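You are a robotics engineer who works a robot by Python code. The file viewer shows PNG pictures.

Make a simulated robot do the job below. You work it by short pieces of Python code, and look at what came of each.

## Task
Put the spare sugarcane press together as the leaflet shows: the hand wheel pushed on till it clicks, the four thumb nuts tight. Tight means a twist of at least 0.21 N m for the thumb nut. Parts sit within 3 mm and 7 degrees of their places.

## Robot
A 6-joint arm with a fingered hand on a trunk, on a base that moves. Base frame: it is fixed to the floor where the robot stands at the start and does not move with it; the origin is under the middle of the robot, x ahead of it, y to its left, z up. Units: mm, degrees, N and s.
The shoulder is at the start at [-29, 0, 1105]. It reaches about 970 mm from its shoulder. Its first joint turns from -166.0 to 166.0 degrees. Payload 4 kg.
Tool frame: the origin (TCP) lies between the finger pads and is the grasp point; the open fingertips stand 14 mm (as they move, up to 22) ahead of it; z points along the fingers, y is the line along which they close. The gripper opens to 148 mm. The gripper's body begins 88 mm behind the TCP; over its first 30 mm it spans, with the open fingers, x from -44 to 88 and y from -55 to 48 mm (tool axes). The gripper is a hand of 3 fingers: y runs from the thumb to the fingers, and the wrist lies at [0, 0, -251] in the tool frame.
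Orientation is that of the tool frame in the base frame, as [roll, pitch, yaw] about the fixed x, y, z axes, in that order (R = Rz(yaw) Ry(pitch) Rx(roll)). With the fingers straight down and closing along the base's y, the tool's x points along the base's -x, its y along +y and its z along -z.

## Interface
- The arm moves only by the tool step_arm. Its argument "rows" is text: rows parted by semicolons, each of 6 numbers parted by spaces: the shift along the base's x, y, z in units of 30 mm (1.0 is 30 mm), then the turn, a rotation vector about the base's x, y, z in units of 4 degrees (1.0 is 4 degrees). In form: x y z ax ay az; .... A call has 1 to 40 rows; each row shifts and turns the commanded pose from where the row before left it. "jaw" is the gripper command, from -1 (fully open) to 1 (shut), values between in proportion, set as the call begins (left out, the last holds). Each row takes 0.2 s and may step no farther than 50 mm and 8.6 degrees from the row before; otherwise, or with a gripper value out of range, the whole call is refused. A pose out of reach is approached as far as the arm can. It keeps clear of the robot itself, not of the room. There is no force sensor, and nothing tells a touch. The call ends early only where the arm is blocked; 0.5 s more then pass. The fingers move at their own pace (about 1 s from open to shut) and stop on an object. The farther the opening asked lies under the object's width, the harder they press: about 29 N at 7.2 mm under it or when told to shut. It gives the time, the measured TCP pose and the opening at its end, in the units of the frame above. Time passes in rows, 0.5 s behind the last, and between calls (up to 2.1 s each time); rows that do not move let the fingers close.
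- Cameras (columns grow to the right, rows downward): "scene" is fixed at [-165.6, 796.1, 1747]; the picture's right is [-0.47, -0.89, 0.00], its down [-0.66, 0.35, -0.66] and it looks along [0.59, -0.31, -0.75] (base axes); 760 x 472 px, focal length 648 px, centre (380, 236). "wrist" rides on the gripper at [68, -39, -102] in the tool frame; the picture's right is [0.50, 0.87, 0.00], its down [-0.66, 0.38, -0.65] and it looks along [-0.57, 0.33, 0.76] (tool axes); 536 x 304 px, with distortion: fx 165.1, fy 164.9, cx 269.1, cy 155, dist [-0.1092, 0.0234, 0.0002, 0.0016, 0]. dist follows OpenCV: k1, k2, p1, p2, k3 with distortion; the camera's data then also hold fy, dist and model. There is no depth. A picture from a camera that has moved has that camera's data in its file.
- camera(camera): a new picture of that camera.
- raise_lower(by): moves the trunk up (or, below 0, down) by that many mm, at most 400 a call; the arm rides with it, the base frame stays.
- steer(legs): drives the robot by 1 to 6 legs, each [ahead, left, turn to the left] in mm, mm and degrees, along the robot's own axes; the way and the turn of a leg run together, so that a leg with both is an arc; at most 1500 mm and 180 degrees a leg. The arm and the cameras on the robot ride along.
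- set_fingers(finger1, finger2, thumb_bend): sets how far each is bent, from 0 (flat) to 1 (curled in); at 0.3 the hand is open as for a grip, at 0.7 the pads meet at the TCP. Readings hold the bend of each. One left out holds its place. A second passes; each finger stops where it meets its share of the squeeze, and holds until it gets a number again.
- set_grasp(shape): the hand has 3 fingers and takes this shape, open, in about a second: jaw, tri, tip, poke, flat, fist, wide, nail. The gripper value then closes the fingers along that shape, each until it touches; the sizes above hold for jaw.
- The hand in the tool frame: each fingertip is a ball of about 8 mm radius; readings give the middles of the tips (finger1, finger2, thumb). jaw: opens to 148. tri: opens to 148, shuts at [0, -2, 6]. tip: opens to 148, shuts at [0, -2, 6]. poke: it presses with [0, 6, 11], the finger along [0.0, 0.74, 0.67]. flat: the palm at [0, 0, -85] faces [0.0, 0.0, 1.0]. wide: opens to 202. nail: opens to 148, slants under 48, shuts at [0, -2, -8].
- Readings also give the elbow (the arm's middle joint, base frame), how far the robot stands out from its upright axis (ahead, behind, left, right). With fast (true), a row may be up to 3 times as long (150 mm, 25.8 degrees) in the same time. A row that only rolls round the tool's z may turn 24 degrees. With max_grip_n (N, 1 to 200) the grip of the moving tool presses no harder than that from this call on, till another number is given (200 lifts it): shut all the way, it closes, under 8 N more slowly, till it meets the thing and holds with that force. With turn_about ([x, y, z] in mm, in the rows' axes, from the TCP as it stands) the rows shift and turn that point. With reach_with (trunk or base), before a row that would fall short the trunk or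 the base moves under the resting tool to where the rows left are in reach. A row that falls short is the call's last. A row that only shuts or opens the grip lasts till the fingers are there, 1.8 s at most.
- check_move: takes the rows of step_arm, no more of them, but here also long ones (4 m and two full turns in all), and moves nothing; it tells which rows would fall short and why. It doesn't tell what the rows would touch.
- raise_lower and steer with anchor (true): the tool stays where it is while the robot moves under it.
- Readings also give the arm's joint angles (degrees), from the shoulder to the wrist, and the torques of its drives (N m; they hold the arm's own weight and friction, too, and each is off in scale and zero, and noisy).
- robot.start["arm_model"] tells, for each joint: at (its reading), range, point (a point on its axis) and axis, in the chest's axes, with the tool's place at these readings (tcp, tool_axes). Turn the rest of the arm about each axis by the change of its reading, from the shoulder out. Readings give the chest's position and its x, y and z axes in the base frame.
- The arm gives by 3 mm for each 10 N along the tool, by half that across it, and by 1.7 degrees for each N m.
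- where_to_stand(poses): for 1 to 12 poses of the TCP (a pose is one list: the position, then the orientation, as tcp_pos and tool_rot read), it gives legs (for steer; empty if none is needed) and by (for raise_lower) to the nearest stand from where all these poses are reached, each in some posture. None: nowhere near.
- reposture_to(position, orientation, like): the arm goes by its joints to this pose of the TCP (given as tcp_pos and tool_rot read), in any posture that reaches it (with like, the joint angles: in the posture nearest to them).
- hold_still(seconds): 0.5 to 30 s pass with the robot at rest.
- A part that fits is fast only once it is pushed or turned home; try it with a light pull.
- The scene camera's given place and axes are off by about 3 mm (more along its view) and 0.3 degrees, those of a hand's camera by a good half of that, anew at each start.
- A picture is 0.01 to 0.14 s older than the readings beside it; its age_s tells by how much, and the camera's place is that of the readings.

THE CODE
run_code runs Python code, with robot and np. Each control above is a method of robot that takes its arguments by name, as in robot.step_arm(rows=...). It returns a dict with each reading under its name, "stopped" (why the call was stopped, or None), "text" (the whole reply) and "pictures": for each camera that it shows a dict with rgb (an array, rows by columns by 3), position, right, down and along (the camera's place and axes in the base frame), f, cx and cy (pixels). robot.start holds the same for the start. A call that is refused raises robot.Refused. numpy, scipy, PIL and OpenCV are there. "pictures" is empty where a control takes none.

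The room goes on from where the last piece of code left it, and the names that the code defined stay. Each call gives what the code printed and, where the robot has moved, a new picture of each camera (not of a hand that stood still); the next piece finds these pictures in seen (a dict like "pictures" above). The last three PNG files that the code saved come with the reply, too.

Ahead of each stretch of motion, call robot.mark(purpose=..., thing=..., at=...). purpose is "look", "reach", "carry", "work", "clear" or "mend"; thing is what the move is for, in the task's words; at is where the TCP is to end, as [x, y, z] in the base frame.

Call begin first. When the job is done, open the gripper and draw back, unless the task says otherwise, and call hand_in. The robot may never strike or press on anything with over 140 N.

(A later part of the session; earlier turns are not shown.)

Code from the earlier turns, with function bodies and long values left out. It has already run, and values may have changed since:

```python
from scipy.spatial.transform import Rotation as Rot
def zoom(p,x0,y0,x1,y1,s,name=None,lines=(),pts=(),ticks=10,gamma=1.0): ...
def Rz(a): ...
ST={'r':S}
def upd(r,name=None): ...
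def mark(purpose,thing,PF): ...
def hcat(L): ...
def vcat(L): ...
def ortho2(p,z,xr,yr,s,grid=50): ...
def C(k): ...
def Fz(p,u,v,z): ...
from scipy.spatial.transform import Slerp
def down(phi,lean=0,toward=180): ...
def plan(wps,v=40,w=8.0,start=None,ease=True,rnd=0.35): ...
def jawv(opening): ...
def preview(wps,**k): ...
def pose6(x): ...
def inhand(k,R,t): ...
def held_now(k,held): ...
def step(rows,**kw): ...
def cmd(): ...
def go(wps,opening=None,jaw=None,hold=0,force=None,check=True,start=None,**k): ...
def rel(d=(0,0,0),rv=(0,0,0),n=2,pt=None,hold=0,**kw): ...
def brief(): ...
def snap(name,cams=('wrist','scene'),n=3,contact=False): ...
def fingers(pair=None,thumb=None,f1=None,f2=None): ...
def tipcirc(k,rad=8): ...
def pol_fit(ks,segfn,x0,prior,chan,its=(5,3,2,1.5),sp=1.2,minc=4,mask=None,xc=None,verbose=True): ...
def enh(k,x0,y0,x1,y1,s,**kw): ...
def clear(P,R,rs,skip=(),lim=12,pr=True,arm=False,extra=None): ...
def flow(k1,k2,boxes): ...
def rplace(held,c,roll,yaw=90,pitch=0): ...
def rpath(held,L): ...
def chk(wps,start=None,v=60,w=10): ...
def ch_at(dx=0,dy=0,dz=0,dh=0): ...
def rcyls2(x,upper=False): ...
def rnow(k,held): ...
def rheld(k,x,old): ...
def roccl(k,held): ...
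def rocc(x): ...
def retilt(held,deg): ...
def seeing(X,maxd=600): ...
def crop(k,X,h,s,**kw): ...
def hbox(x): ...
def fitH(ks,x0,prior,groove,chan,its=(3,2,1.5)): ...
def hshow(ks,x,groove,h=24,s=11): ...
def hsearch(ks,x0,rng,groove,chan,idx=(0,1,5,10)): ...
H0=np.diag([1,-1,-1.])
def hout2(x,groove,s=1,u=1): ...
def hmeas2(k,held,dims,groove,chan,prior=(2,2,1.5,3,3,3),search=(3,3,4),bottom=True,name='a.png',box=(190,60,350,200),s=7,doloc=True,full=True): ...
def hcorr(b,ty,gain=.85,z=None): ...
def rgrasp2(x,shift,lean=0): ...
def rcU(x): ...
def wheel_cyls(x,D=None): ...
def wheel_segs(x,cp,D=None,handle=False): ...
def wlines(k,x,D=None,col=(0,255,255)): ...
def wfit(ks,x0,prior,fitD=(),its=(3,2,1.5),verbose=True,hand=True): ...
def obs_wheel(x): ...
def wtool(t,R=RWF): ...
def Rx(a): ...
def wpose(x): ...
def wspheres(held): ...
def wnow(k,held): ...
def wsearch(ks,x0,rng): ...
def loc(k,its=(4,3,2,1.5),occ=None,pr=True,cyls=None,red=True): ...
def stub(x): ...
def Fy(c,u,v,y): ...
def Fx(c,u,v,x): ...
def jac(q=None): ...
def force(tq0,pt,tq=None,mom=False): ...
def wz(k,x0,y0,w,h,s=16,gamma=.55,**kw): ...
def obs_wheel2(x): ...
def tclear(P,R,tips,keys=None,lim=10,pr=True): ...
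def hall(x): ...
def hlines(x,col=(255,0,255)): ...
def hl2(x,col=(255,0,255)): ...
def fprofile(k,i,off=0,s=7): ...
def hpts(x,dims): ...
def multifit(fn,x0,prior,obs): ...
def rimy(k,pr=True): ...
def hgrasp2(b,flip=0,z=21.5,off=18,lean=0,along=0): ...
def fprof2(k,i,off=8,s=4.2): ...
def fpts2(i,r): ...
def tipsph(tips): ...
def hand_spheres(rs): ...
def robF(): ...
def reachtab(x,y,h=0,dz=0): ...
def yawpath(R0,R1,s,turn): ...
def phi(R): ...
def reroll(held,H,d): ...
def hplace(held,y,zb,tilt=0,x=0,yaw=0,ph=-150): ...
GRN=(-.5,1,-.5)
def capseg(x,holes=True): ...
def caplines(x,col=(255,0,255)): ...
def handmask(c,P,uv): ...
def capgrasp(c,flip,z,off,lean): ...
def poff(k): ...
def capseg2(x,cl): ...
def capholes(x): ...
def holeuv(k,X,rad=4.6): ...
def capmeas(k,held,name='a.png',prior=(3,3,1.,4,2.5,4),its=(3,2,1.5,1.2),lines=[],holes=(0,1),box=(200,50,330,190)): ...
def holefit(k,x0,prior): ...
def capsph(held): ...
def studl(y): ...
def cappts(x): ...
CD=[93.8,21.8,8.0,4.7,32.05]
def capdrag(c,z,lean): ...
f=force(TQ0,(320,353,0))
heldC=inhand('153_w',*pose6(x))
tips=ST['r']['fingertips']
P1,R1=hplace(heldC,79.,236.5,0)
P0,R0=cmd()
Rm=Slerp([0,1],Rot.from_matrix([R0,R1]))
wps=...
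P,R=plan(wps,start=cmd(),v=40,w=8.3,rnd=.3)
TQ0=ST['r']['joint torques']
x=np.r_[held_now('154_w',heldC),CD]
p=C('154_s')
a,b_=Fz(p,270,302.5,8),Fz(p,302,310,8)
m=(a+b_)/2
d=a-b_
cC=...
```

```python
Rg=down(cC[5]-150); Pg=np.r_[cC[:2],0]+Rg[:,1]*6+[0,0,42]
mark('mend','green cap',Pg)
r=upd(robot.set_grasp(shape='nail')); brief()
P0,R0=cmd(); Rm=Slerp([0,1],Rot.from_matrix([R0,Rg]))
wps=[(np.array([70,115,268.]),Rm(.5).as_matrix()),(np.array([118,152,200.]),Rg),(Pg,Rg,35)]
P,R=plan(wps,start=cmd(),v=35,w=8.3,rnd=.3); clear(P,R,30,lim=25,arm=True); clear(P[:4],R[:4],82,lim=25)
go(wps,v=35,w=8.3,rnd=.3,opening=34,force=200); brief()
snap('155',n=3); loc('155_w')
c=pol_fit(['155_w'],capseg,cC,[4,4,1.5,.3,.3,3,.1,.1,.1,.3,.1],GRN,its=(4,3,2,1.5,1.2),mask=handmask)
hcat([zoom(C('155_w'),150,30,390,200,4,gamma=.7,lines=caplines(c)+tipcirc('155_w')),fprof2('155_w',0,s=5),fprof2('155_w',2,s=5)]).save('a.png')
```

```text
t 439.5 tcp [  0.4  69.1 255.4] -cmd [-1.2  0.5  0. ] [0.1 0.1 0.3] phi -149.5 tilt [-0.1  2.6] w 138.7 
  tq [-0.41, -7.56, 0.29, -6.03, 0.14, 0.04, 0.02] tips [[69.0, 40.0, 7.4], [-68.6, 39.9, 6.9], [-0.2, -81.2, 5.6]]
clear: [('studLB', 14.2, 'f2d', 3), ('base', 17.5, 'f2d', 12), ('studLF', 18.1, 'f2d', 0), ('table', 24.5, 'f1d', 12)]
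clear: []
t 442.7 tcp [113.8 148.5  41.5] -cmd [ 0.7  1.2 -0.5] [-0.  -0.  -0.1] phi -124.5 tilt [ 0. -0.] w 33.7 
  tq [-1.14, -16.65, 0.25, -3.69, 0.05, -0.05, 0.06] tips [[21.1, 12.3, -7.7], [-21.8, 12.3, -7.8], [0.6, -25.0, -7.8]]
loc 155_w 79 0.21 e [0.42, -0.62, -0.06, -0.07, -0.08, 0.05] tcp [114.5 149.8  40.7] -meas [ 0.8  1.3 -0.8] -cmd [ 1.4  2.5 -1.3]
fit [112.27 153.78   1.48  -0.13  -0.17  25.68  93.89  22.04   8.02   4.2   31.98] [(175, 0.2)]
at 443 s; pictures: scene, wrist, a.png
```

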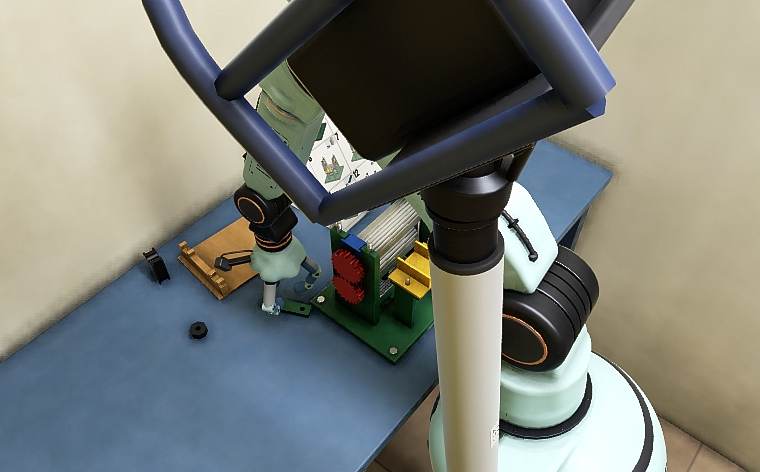

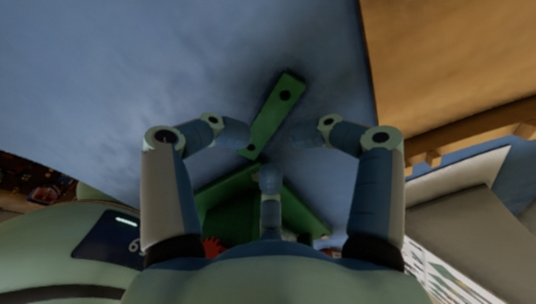

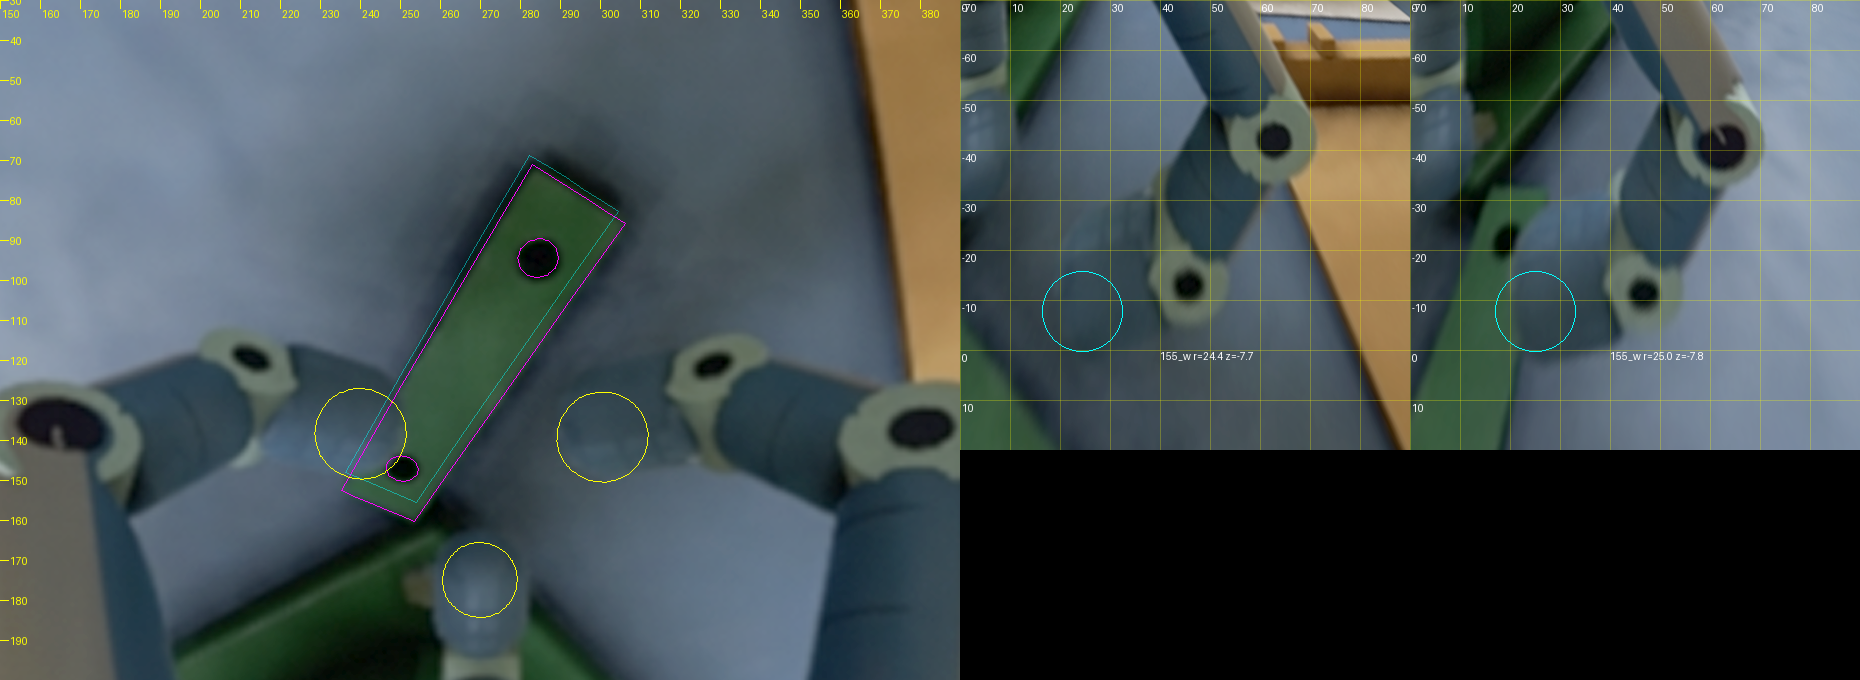

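```python
dP=poff('155_w'); print(dP)
Rg=down(c[5]-150); Pg=np.r_[c[:2],0]+Rg[:,1]*7+Rg[:,0]*5-dP*[1,1,0]; print(Pg,Rg[:,0])
mark('mend','green cap',Pg+[0,0,2])
go([(Pg+[0,0,24],Rg,10),(Pg+[0,0,9],Rg,7)],opening=43); brief(); TQ0=ST['r']['joint torques']
rel((0,0,-5),n=2); brief(); force(TQ0,Pg)
snap('156',n=3)
c2=pol_fit(['156_w'],capseg,c,[4,4,1.5,.3,.3,3,.1,.1,.1,.3,.1],GRN,its=(4,3,2,1.5,1.2),mask=handmask); print(inhand('156_w',*pose6(c2))[1])
zoom(C('156_w'),150,50,390,220,5,gamma=.7,lines=caplines(c2)+tipcirc('156_w')).save('a.png')
```

```text
[ 1.4  2.5 -1.3]
[118.4 147.1   0. ] [0.9 0.4 0. ]
t 444.4 tcp [117.8 147.3   8.6] -cmd [-0.6  0.1 -0.4] [-0.   0.1 -0.2] phi -124.5 tilt [-0.1 -0. ] w 41.1 
  tq [-0.47, -17.81, 0.15, -3.18, 0.19, -0.06, -0.01] tips [[24.8, 14.4, -8.5], [-25.3, 13.5, -7.2], [-0.6, -29.0, -8.2]]
t 445.1 tcp [118.6 148.6   2.6] -cmd [ 0.2  1.4 -1.4] [-0.  -0.  -0.2] phi -124.5 tilt [ 0. -0.] w 41.1 
  tq [-0.78, -17.45, 0.23, -3.17, 0.07, -0.05, 0.06] tips [[24.8, 14.4, -8.5], [-25.3, 13.5, -7.2], [-0.6, -29.0, -8.2]]
force [-0.1  0.4  0.7] moment  res [-1.1  0.1 -0.2 -1.2  0.1  2.1]
fit [111.02 152.84   1.29  -0.15  -0.22  25.77  93.88  22.06   8.02   4.32  31.98] [(214, 0.16)]
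[-4.6 -7.8  1.8]
at 445 s; pictures: scene, wrist, a.png
```

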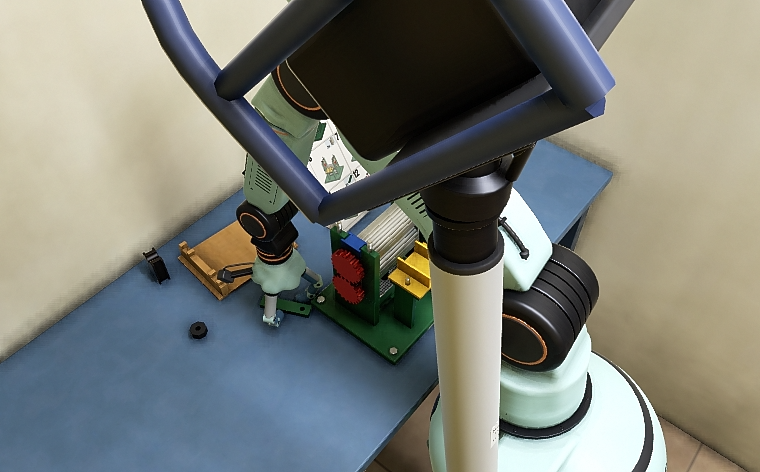

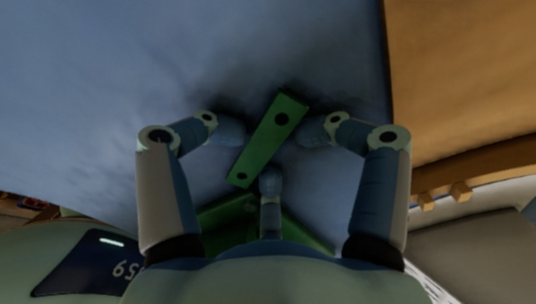

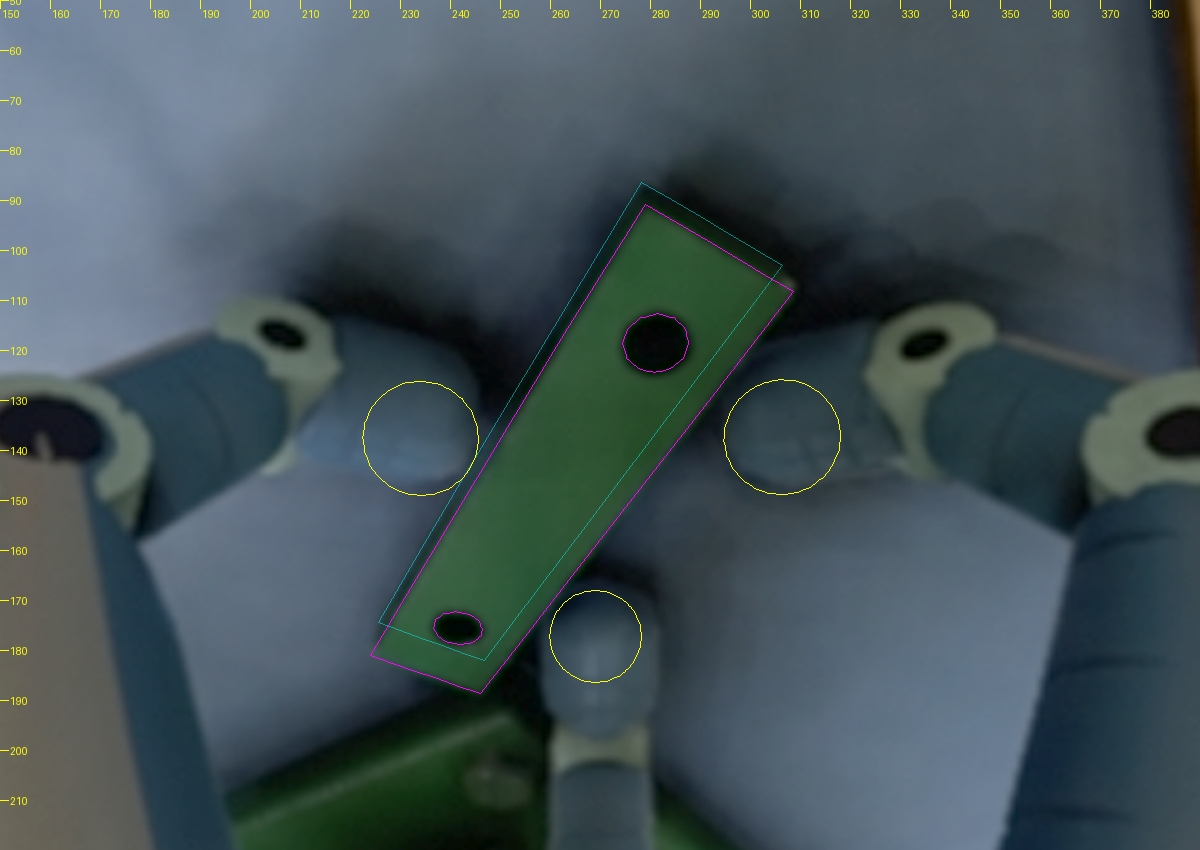

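```python
rel((0,0,-2.2),n=1); brief(); f=force(TQ0,Pg)
```

```text
t 445.6 tcp [118.7 147.1   0.8] -cmd [ 0.3 -0.  -1. ] [-0.  -0.  -0.2] phi -124.5 tilt [ 0. -0.] w 41.2 
  tq [-0.89, -17.93, 0.19, -2.93, 0.02, 0.0, 0.07] tips [[24.8, 14.4, -8.5], [-25.3, 13.5, -7.2], [-0.6, -29.0, -8.2]]
force [ 0.2  0.5 -0.3] moment  res [-1.5 -0.2  0.4 -1.8 -0.2  2.5]
at 446 s; pictures: scene, wrist
```

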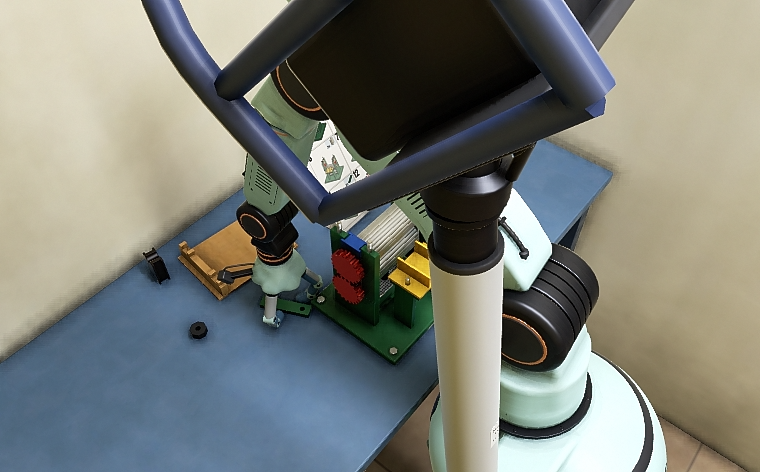

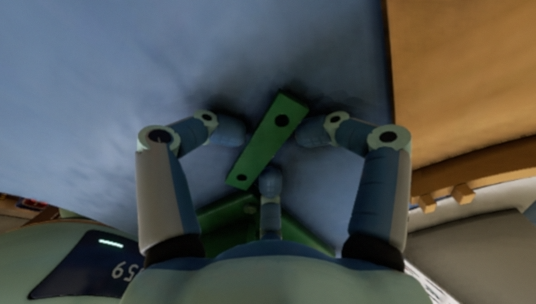

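```python
rel((0,0,-2.0),n=1); brief(); f=force(TQ0,Pg)
```

```text
t 446.1 tcp [118.4 146.7   0.2] -cmd [ 0.  -0.4  0.4] [-0.  -0.  -0.3] phi -124.6 tilt [ 0. -0.] w 41.5 
  tq [-1.33, -16.39, 0.15, -3.7, 0.04, -0.31, 0.07] tips [[24.8, 14.4, -8.5], [-25.3, 13.5, -7.2], [-0.6, -29.0, -8.2]]
force [-1.1 -0.3  3.6] moment  res [-1.8  0.5 -1.  -2.   0.5  2.5]
at 446 s; pictures: scene, wrist
```

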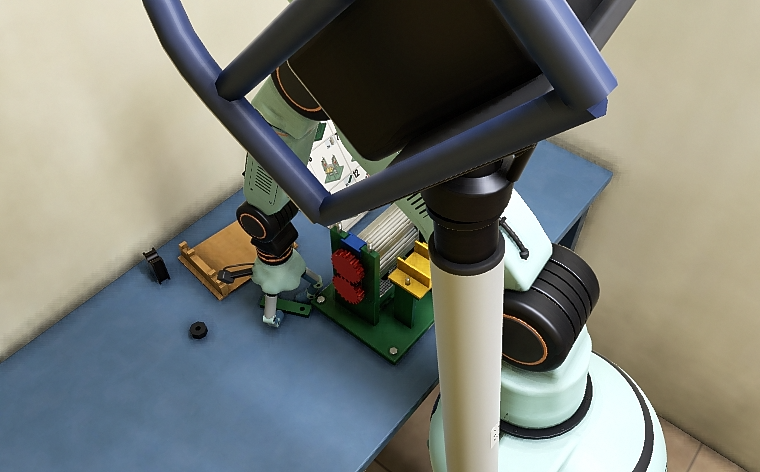

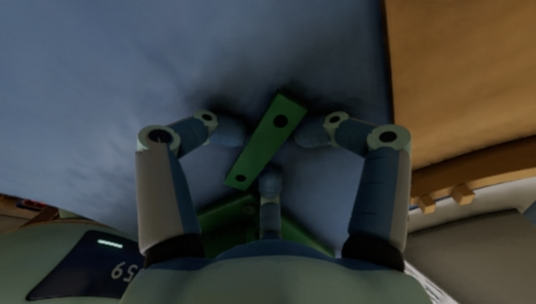

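```python
step(['0 0 0 0 0 0'],jaw=1,max_grip_n=7); brief(); force(TQ0,Pg)
mark('carry','green cap',(0,70,215))
go([(cmd()[0]+[0,0,22],None)],v=8,hold=1); brief()
snap('157',cams=('wrist',),n=5)
x=np.r_[held_now('157_w',(H0,np.array([-4.6,-6,0.]))),CD]
x=pol_fit(['157_w'],capseg,x,[4,4,1.5,3,3,3,.1,.1,.1,.3,.1],GRN,its=(6,4,3,2,1.5,1.2),mask=handmask); h=inhand('157_w',*pose6(x)); print(h[1],Rot.from_matrix(h[0]).as_euler('xyz',degrees=True))
hcat([zoom(C('157_w'),200,70,330,200,6,gamma=.7),zoom(C('157_w'),200,70,330,200,6,gamma=.7,lines=caplines(x)+tipcirc('157_w'))]).save('a.png')
```

```text
t 447.0 tcp [119.6 145.7   1.2] -cmd [ 1.2 -1.5  1.4] [ 0.  -0.1  0.1] phi -124.2 tilt [0.1 0. ] w 30.7 
  tq [-0.93, -16.03, 0.15, -2.09, 0.18, 0.09, 0.02] tips [[16.9, 9.8, -7.3], [-18.5, 9.8, -8.2], [0.5, -27.5, -9.7]]
force [ 0.7 -0.5  3.8] moment  res [-0.5 -0.2  0.5 -0.6 -0.2  0.9]
t 448.5 tcp [118.2 147.4  21.5] -cmd [-0.2  0.3 -0.3] [-0.  -0.   0.2] phi -124.1 tilt [ 0. -0.] w 19.0 
  tq [-0.7, -17.19, 0.1, -3.85, 0.09, 0.12, 0.04] tips [[10.2, 9.3, -8.8], [-8.9, 4.1, -12.3], [-0.1, -23.6, -8.4]]
fit [111.83 156.39  22.96   0.03  -0.71  25.86  93.82  21.8    8.01   4.91  32.02] [(77, 0.32)]
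[ -2.  -11.3  -1.6] [-179.9    0.7   -0. ]
at 449 s; pictures: scene, wrist, a.png
```

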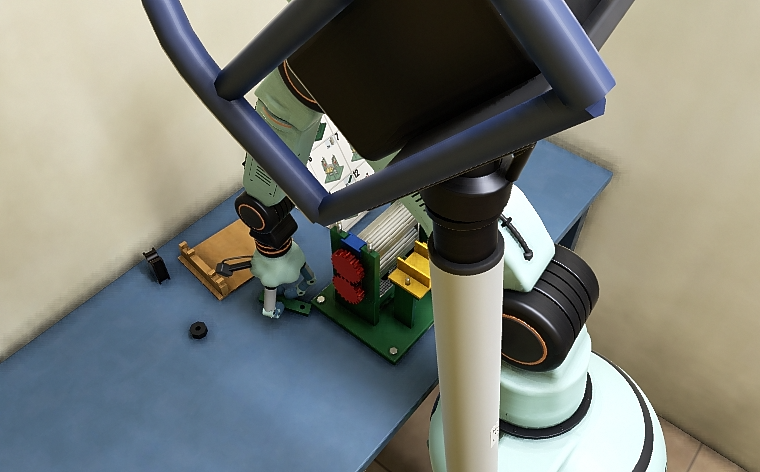

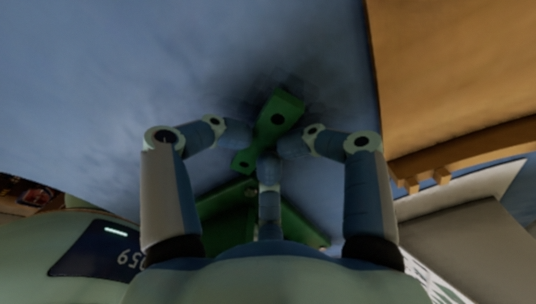

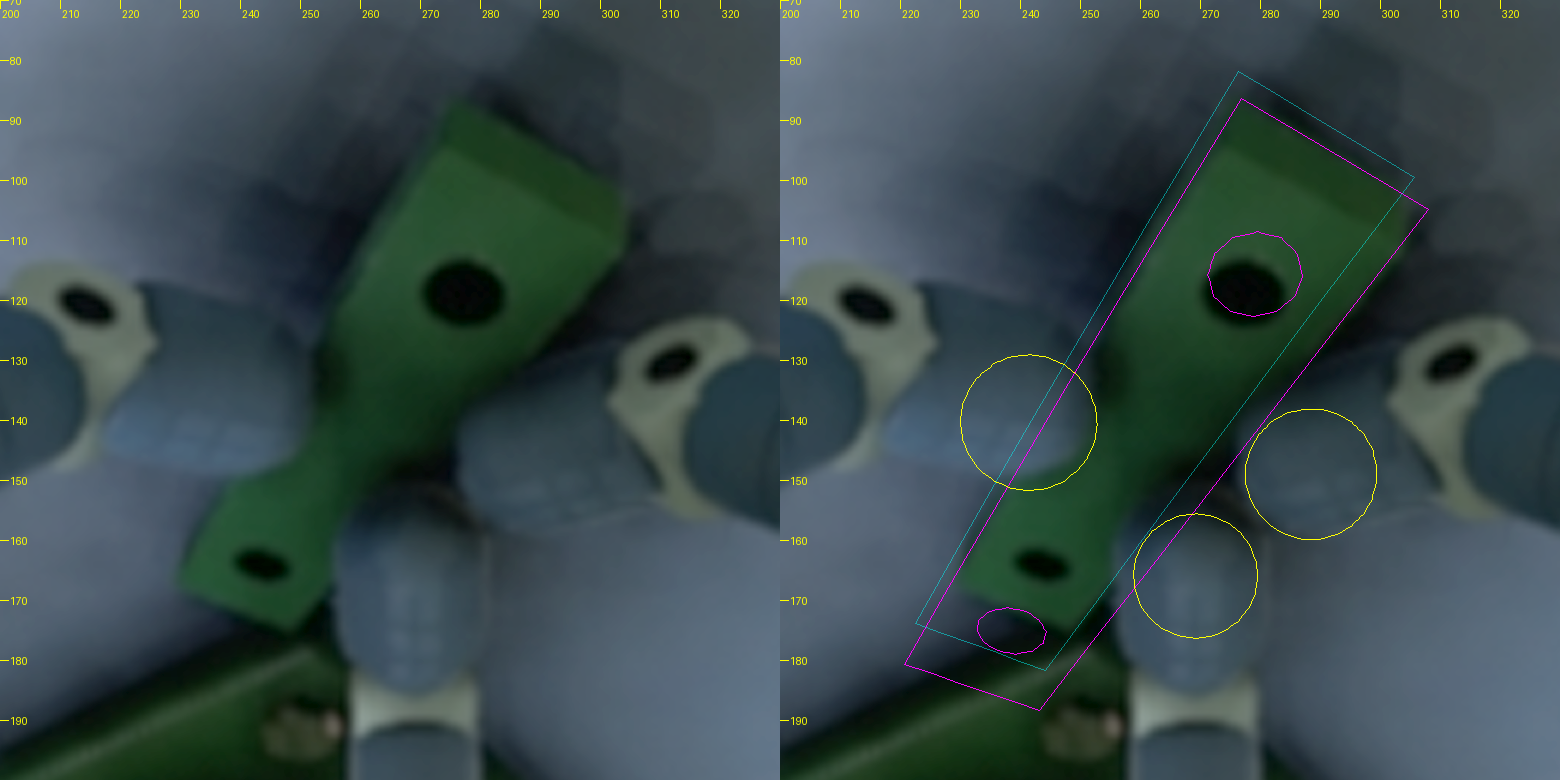

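```python
P0,R0=cmd()
mark('mend','green cap',P0+[0,0,-17])
go([(P0+[0,0,-17],R0,8)])
step(['0 0 0 0 0 0'],jaw=jawv(43),max_grip_n=12); brief()
Ph=P0+[0,6,28]; clear(Ph,R0,82,lim=20)
mark('mend','green cap',Ph)
go([(Ph,R0,18)])
snap('158',n=3); loc('158_w')
c=pol_fit(['158_w'],capseg,np.r_[c2[:2],1,0,0,c2[5],CD],[5,5,1.5,.3,.3,5,.1,.1,.1,.3,.1],GRN,its=(6,4,3,2,1.5,1.2),mask=handmask)
hcat([zoom(C('158_w'),200,30,350,190,5,gamma=.7,lines=caplines(c)),crop('158_s',c[:3],40,9,lines=caplines(c))]).save('a.png')
```

```text
t 450.9 tcp [116.8 146.3   3.2] -cmd [-1.6 -0.9 -1.6] [-0.  -0.   0.2] phi -124.1 tilt [ 0. -0.] w 42.5 
  tq [-0.74, -17.89, 0.13, -2.98, 0.15, -0.04, 0.01] tips [[25.5, 15.3, -7.9], [-28.5, 17.9, -8.2], [0.0, -28.8, -7.7]]
clear: [('cradle', -1.2, 'f1d', 0), ('wallL', 13.9, 'f2d', 0), ('postLB', 17.4, 'f2m', 0)]
loc 158_w 102 0.25 e [-0.25, -0.77, 0.03, -0.12, 0.01, 0.04] tcp [119.  153.4  48.7] -meas [1.4 1.1 0.1] -cmd [ 0.6  0.3 -1.1]
fit [111.68 152.72   1.42  -0.12  -0.28  26.75  93.78  21.94   8.     4.1   32.02] [(214, 0.19)]
at 452 s; pictures: scene, wrist, a.png
```

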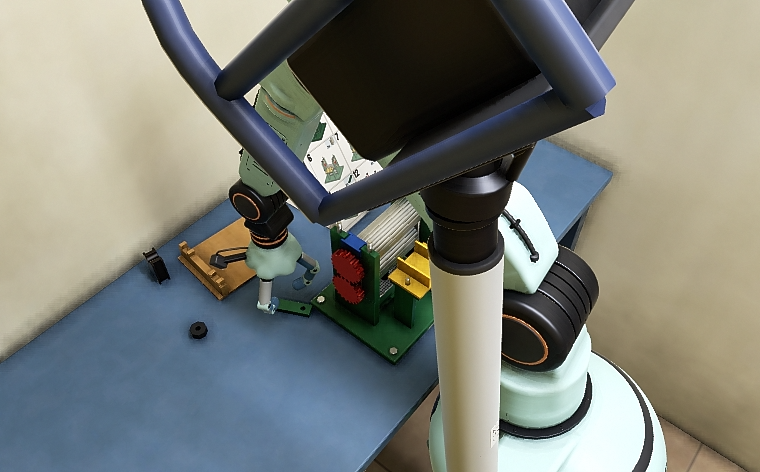

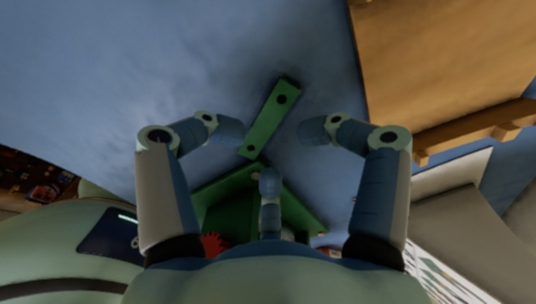

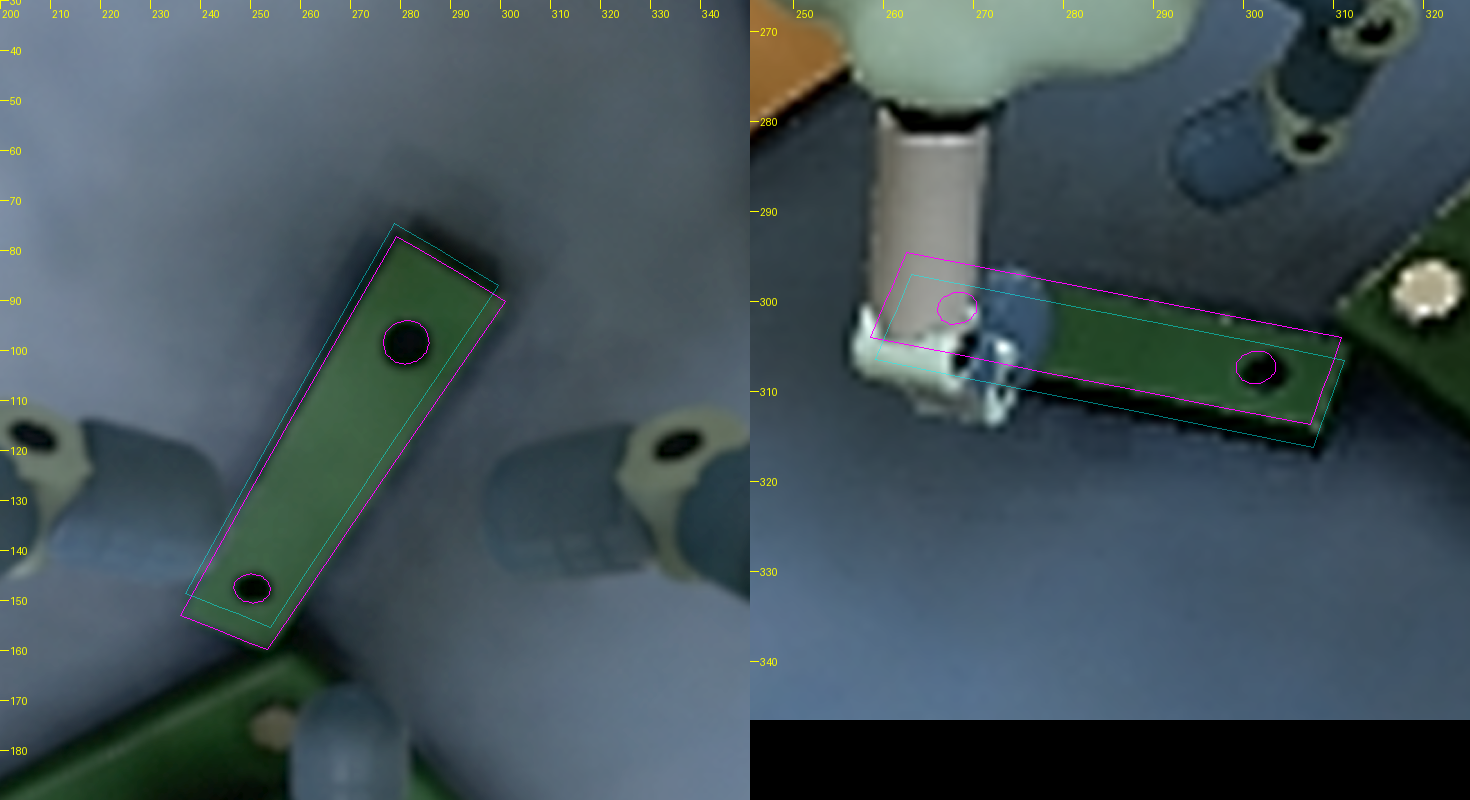

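```python
mark('mend','green cap',cmd()[0])
r=fingers(pair=9,thumb=42); print(r['shape'],r['bend']); brief()
```

```text
fingers [0.67, 0.68, 0.52]
t 453.3 tcp [117.7 152.4  48.3] -cmd [-0.7 -0.8 -1.5] [-0.  -0.   0.2] phi -124.1 tilt [ 0. -0.] w 27.6 
  tq [-0.83, -16.65, 0.09, -3.67, 0.11, 0.03, 0.04] tips [[17.3, 10.5, -3.2], [-17.0, 8.6, -3.8], [-0.2, -29.3, -6.4]]
at 453 s; pictures: scene, wrist
```

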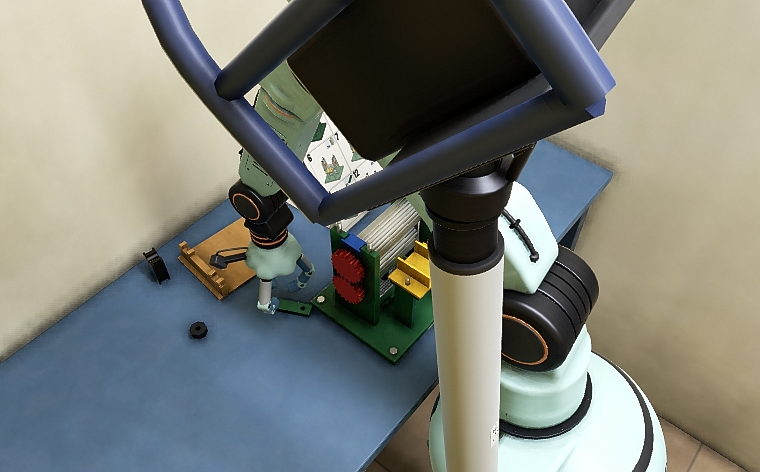

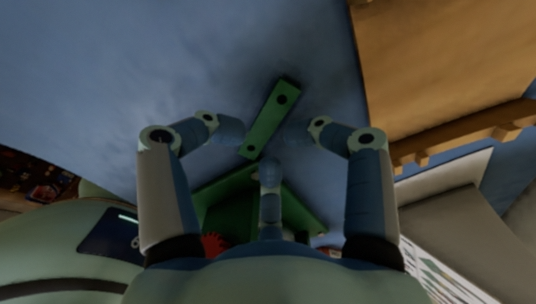

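```python
dP=poff('158_w'); print(dP)
Pg,Rg=capgrasp(c,0,17.5,16,5); Pg=Pg-dP; clear(Pg,Rg,(9,9,42),lim=20)
mark('mend','green cap',Pg)
go([(Pg+[0,0,17],Rg,8)],w=2,force=200); brief(); print(ST['r']['shape'],ST['r']['bend'])
```

```text
[ 0.6  0.3 -1.1]
clear: [('table', -0.8, 'f1d', 0), ('base', 17.4, 'f2d', 0)]
t 454.9 tcp [117.3 137.1  33.4] -cmd [-1.4 -0.4 -0.7] [ 0.  -0.   0.2] phi -123.2 tilt [-2.3  4.5] w 30.2 
  tq [-0.64, -16.87, 0.1, -3.79, 0.16, 0.15, 0.06] tips [[8.7, 5.2, 6.0], [-8.4, 4.4, 6.5], [-0.4, -39.9, 4.3]]
fingers [0.69, 0.69, 0.51]
at 455 s; pictures: scene, wrist
```

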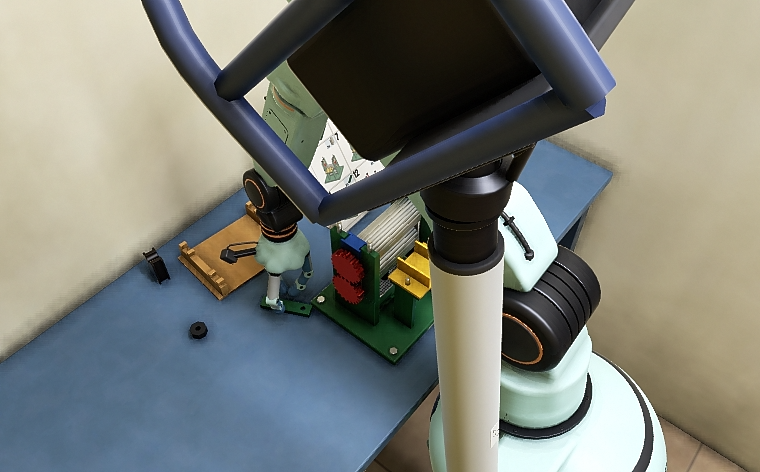

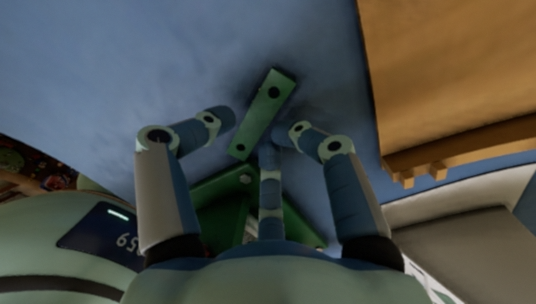

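```python
snap('159',cams=('wrist',),n=3)
c4=pol_fit(['159_w'],capseg,c,[4,4,1.5,.3,.3,3,.1,.1,.1,.3,.1],GRN,its=(4,3,2,1.5,1.2),mask=handmask); c4=holefit('159_w',c4,[5,5,3,.1,.1,5]); h=inhand('159_w',*pose6(c4)); print(h[1],Rot.from_matrix(h[0]).as_euler('xyz',degrees=True))
P0,R0=cmd(); dx=h[1][0]
P1=P0+R0[:,0]*dx; P1[2]=19
go([(P1,R0,6)],force=12); TQ0=ST['r']['joint torques']
rel((0,0,-5.8),n=2); brief(); f=force(TQ0,P1-[0,0,19])
```

```text
fit [110.   152.17   1.81  -0.13  -0.35  26.76  93.79  21.94   8.     4.09  32.  ] [(213, 0.16)]
fit [109.4 151.6   0.9  -0.1  -0.3  26.7] [ 0.  -0.  -0.   0.1]
[ -1.6 -14.   34.2] [174.9   0.4   0.1]
t 456.9 tcp [116.7 135.1  15.2] -cmd [-0.6 -1.7  2. ] [-0.1 -0.3  0.1] phi -123.3 tilt [-2.   4.4] w 32.0 
  tq [-0.17, -12.7, 0.12, -0.95, -0.06, 0.13, 0.07] tips [[8.1, 3.0, 5.5], [-7.5, 2.9, 5.3], [-0.2, -43.6, 5.7]]
force [1.1 1.5 9.9] moment  res [-0.8 -0.1  0.2 -0.6 -0.1  2.3]
at 457 s; pictures: scene, wrist
```

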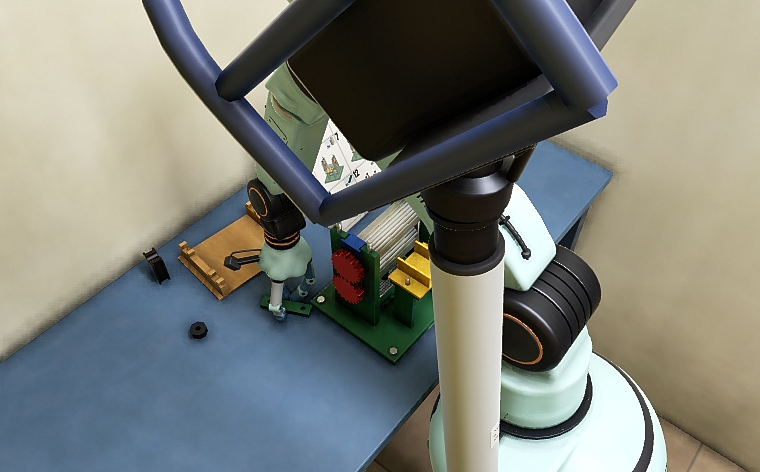

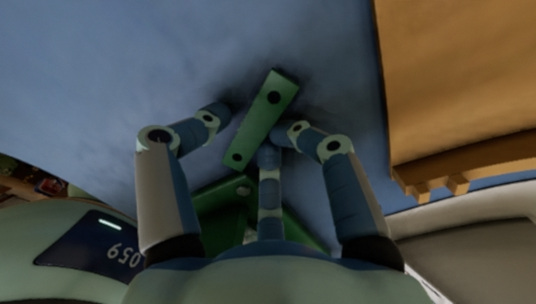

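```python
snap('160',cams=('wrist',),n=3)
x=holefit('160_w',c4,[5,5,3,.1,.1,5]); h=inhand('160_w',*pose6(x)); print(h[1],Rot.from_matrix(h[0]).as_euler('xyz',degrees=True))
if h[1][2]<17.5:
    fingers(thumb=12); brief(); force(TQ0,P1-[0,0,19])
    mark('carry','green cap',(0,70,228))
    go([(cmd()[0]+[0,0,20],None)],v=8); brief()
    snap('161',cams=('wrist',),n=5)
    x=np.r_[held_now('161_w',(Rx(-5)@H0,np.array([0,-11,16.5]))),CD]; x=holefit('161_w',x,[5,5,3,.1,.1,5]); h=inhand('161_w',*pose6(x)); print(h[1],Rot.from_matrix(h[0]).as_euler('xyz',degrees=True))
    hcat([zoom(C('161_w'),200,50,330,190,6,gamma=.7),zoom(C('161_w'),200,50,330,190,6,gamma=.7,lines=caplines(x))]).save('a.png')
```

```text
fit [110.2 152.1  -0.2  -0.1  -0.3  26.6] [ 0.  -0.  -0.   0.1]
[  0.8 -15.9  15.9] [175.    0.3   0.2]
t 458.2 tcp [115.7 137.2  16. ] -cmd [-1.5  0.4  2.8] [-0.2 -0.3  0.1] phi -123.3 tilt [-1.9  4.3] w 20.9 
  tq [0.63, -13.11, 0.11, -2.09, -0.07, -0.21, -0.01] tips [[8.6, 7.5, 4.8], [-7.1, 5.3, 5.0], [0.2, -27.1, 8.6]]
force [-0.2  2.2  9.4] moment  res [ 0.1  0.4 -0.7 -0.1  0.3 -0.1]
t 459.5 tcp [117.1 137.4  33.3] -cmd [-0.2  0.6  0.1] [ 0.  -0.   0.1] phi -123.3 tilt [-2.3  4.5] w 23.7 
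  tq [-0.77, -17.52, 0.28, -3.58, 0.23, 0.03, 0.04] tips [[8.3, 10.9, 6.3], [-12.5, 6.7, 7.5], [-0.3, -25.0, 8.7]]
fit [110.3 153.8  19.   -0.   -0.   27.6] [-0.   0.1  0.1 -0.1]
[  1.6 -16.8  15.7] [175.   -0.1  -0.7]
at 459 s; pictures: scene, wrist, a.png
```

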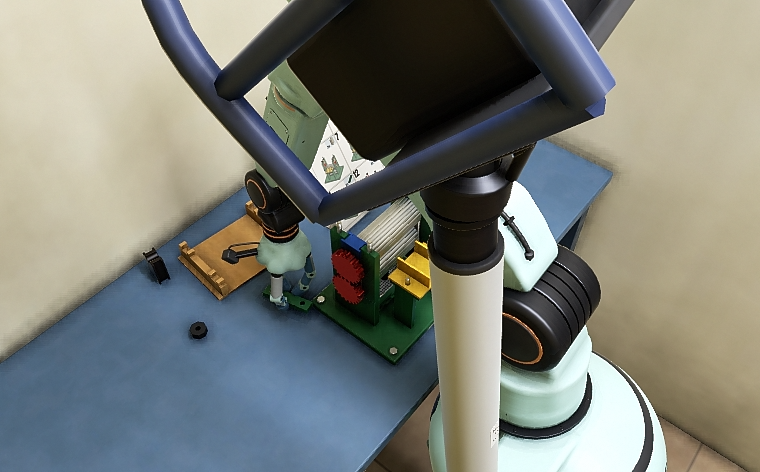

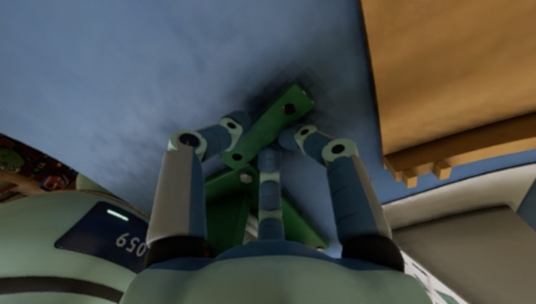

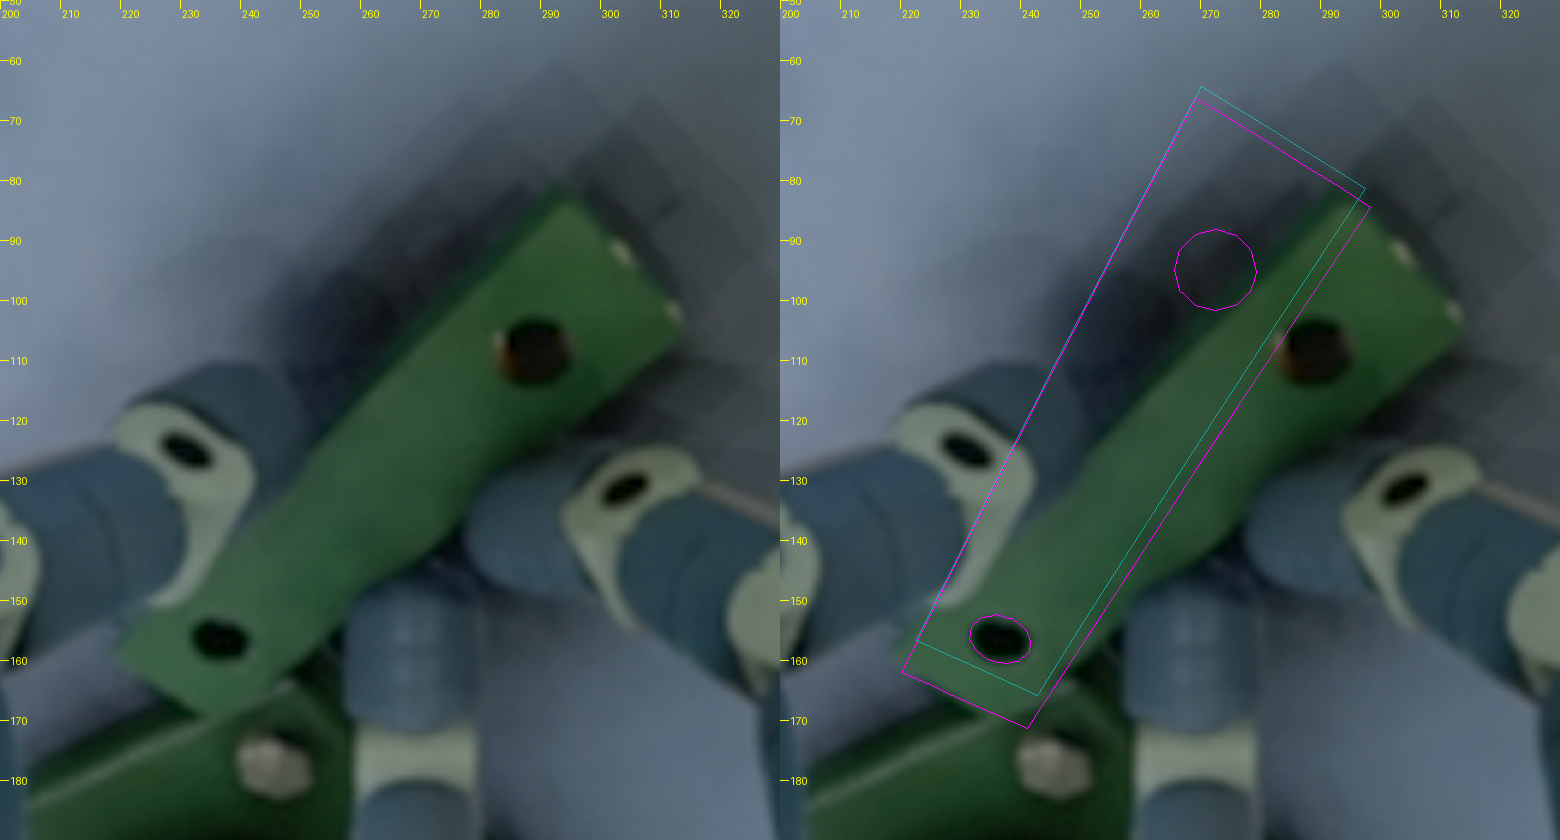

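```python
r=upd(robot.hold_still(seconds=1.5)); brief(); print(r['bend'])
snap('162',cams=('wrist',),n=5)
hcat([zoom(C('161_w'),200,50,330,190,6,gamma=.7),zoom(C('162_w'),200,50,330,190,6,gamma=.7)]).save('a.png')
flow('161_w','162_w',[(278,98,300,120),(226,148,248,166)])
```

```text
t 461.0 tcp [117.1 137.5  32.8] -cmd [-0.1  0.7 -0.4] [ 0.  -0.   0.1] phi -123.3 tilt [-2.3  4.5] w 23.7 
  tq [-0.59, -17.68, 0.24, -3.74, 0.15, 0.13, 0.02] tips [[8.3, 10.9, 6.3], [-12.5, 6.7, 7.5], [-0.3, -25.0, 8.7]]
[0.67, 0.66, 0.63]
[(-0.03, 0.15, 0.996), (0.04, -0.1, 0.996)]
at 461 s; pictures: scene, wrist, a.png
```

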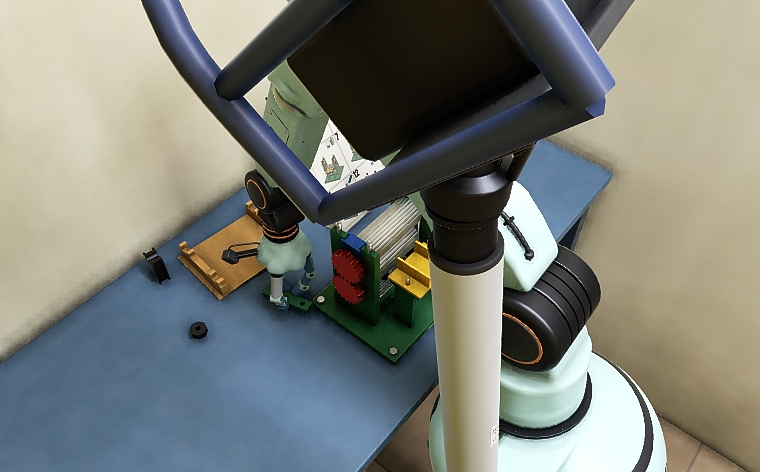

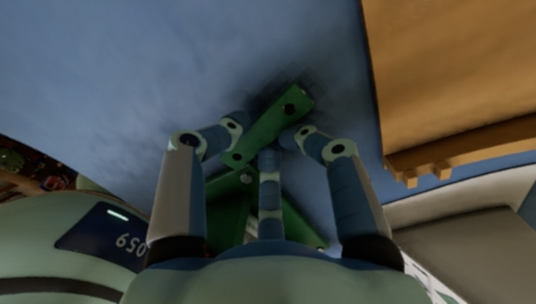

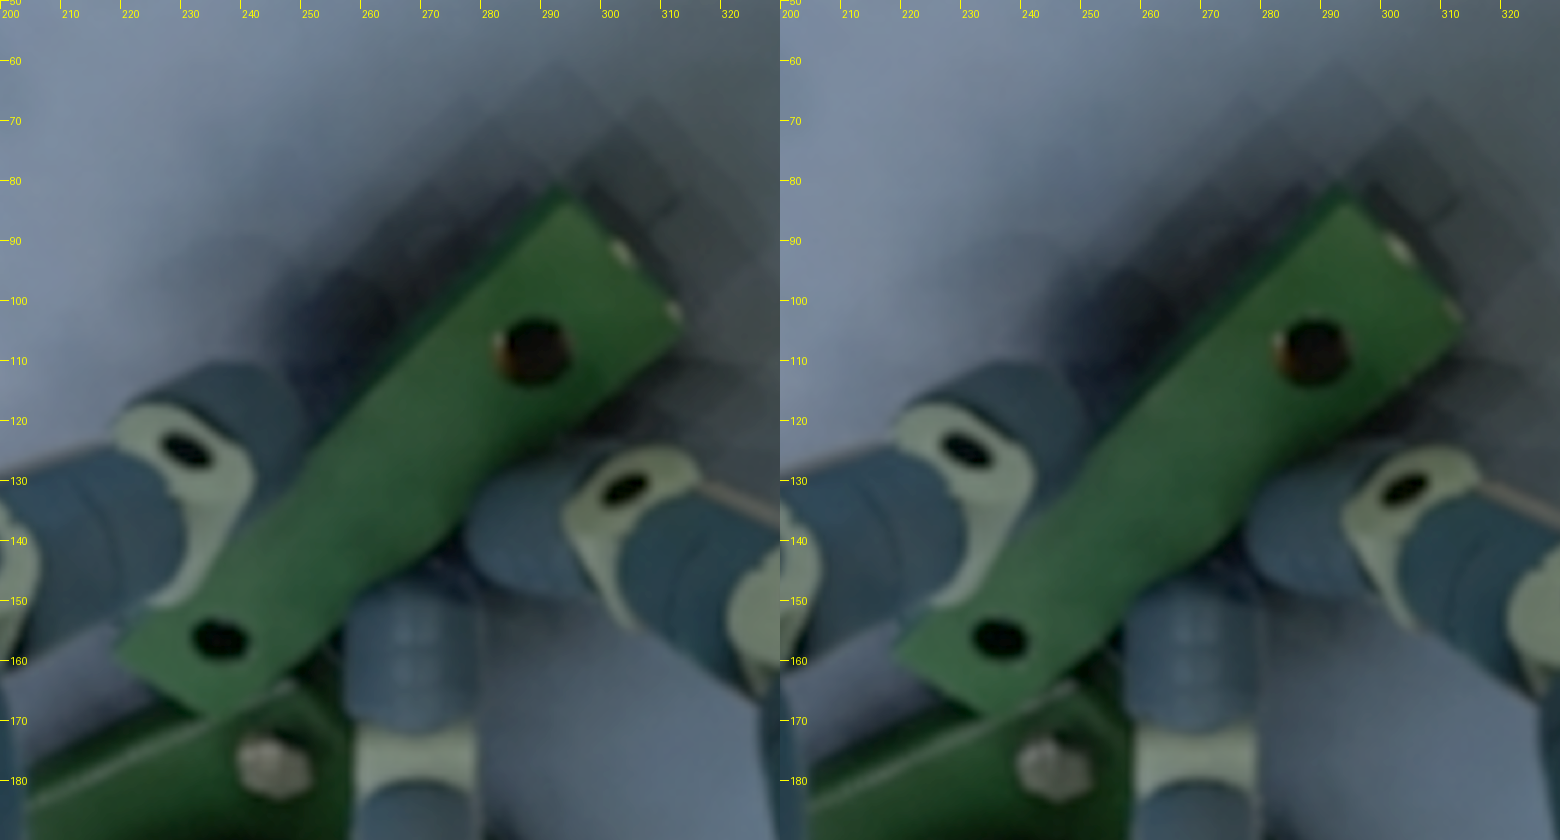

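```python
x0=np.r_[held_now('162_w',(Rz(14)@Rx(-5)@H0,np.array([0,-9,17.]))),93.8,21.8,8]
x=multifit(cappts,x0,[5,5,5,10,15,10,.1,.1,.3],[('162_w',0,(294.7,83.3)),('162_w',1,(314.5,104.3)),('162_w',2,(293.3,80.1)),('162_w',4,(289,108.8)),('162_w',5,(236.7,156.6)),('162_w',6,(218.8,158.7)),('162_w',7,(235,170.2))]); heldC=inhand('162_w',*pose6(x)); print(heldC[1],Rot.from_matrix(heldC[0]).as_euler('xyz',degrees=True))
tips=ST['r']['fingertips']
P1,R1=hplace(heldC,79.,237,0)
P0,R0=cmd(); Rm=Slerp([0,1],Rot.from_matrix([R0,R1]))
wps=[(P0+[0,6,60],Rm(.1).as_matrix(),25),(np.array([108,135,262.]),Rm(.8).as_matrix(),35),(np.array([10,78,276.]),R1,28),(P1,R1,12)]
P,R=plan(wps,start=cmd(),v=35,w=8.3,rnd=.3); clear(P,R,tips,lim=30,arm=True,extra=capsph(heldC)); preview(wps,start=cmd(),v=35,w=8.3,rnd=.3); print(P1,phi(R1))
```

```text
fit [111.3 145.9  15.7   2.8   1.9  13.1  93.8  21.8   8. ] [-0.  -0.1 -0.2  0.5  0.1  0.1  0.1 -0.4 -0.2 -0.4 -1.  -0.   1.3  0.3]
[-1.  -9.  18.2] [177.9  -0.7  13.9]
clear: [('studLB', 5.8, 'held', 16), ('studLF', 5.8, 'held', 16), ('base', 8.1, 'held', 0), ('table', 13.3, 'held', 0)]
16 rows; qmin [ -2.8  -8.    0.  115.5   2.9  23.4  54.9] qmax [  8.4  34.8   0.  133.1  10.8  50.   73.9] end [  8.4  -7.3   0.  133.1   4.8  45.4  64.3] err 0.0
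[  2.9  69.8 254.9] -136.13373691977543
at 461 s; pictures: none, as the robot has not moved
```

```python
mark('carry','green cap',P1)
go(wps,v=35,w=8.3,rnd=.3); brief()
snap('163',n=6); loc('163_w'); TQ0=ST['r']['joint torques']
x=np.r_[held_now('163_w',heldC),CD]; print(x[:6])
vcat([hcat([enh('163_w',272,72,322,122,14,ticks=5,lines=caplines(x)+studl(79.)),enh('163_w',210,132,260,182,14,ticks=5,lines=caplines(x)+studl(79.))]),crop('163_s',(0,79,225),34,12,gamma=.7,lines=caplines(x)+studl(79.))]).save('a.png')
```

```text
t 464.6 tcp [  2.7  69.1 254.8] -cmd [-0.2 -0.7 -0.1] [-0.2 -0.2  0.3] phi -135.8 tilt [0.9 1.9] w 23.7 
  tq [-0.73, -7.05, 0.15, -6.22, 0.09, -0.05, 0.06] tips [[8.3, 10.9, 6.3], [-12.5, 6.7, 7.5], [-0.3, -25.0, 8.7]]
loc 163_w 321 0.25 e [-0.83, -0.6, -0.31, -0.09, 0.1, 0.12] tcp [  2.8  71.2 253.8] -meas [ 0.1  2.1 -1. ] -cmd [-0.1  1.4 -1.1]
[ -0.1  80.5 235.9   0.2  -0.2   0.3]
at 465 s; pictures: scene, wrist, a.png
```

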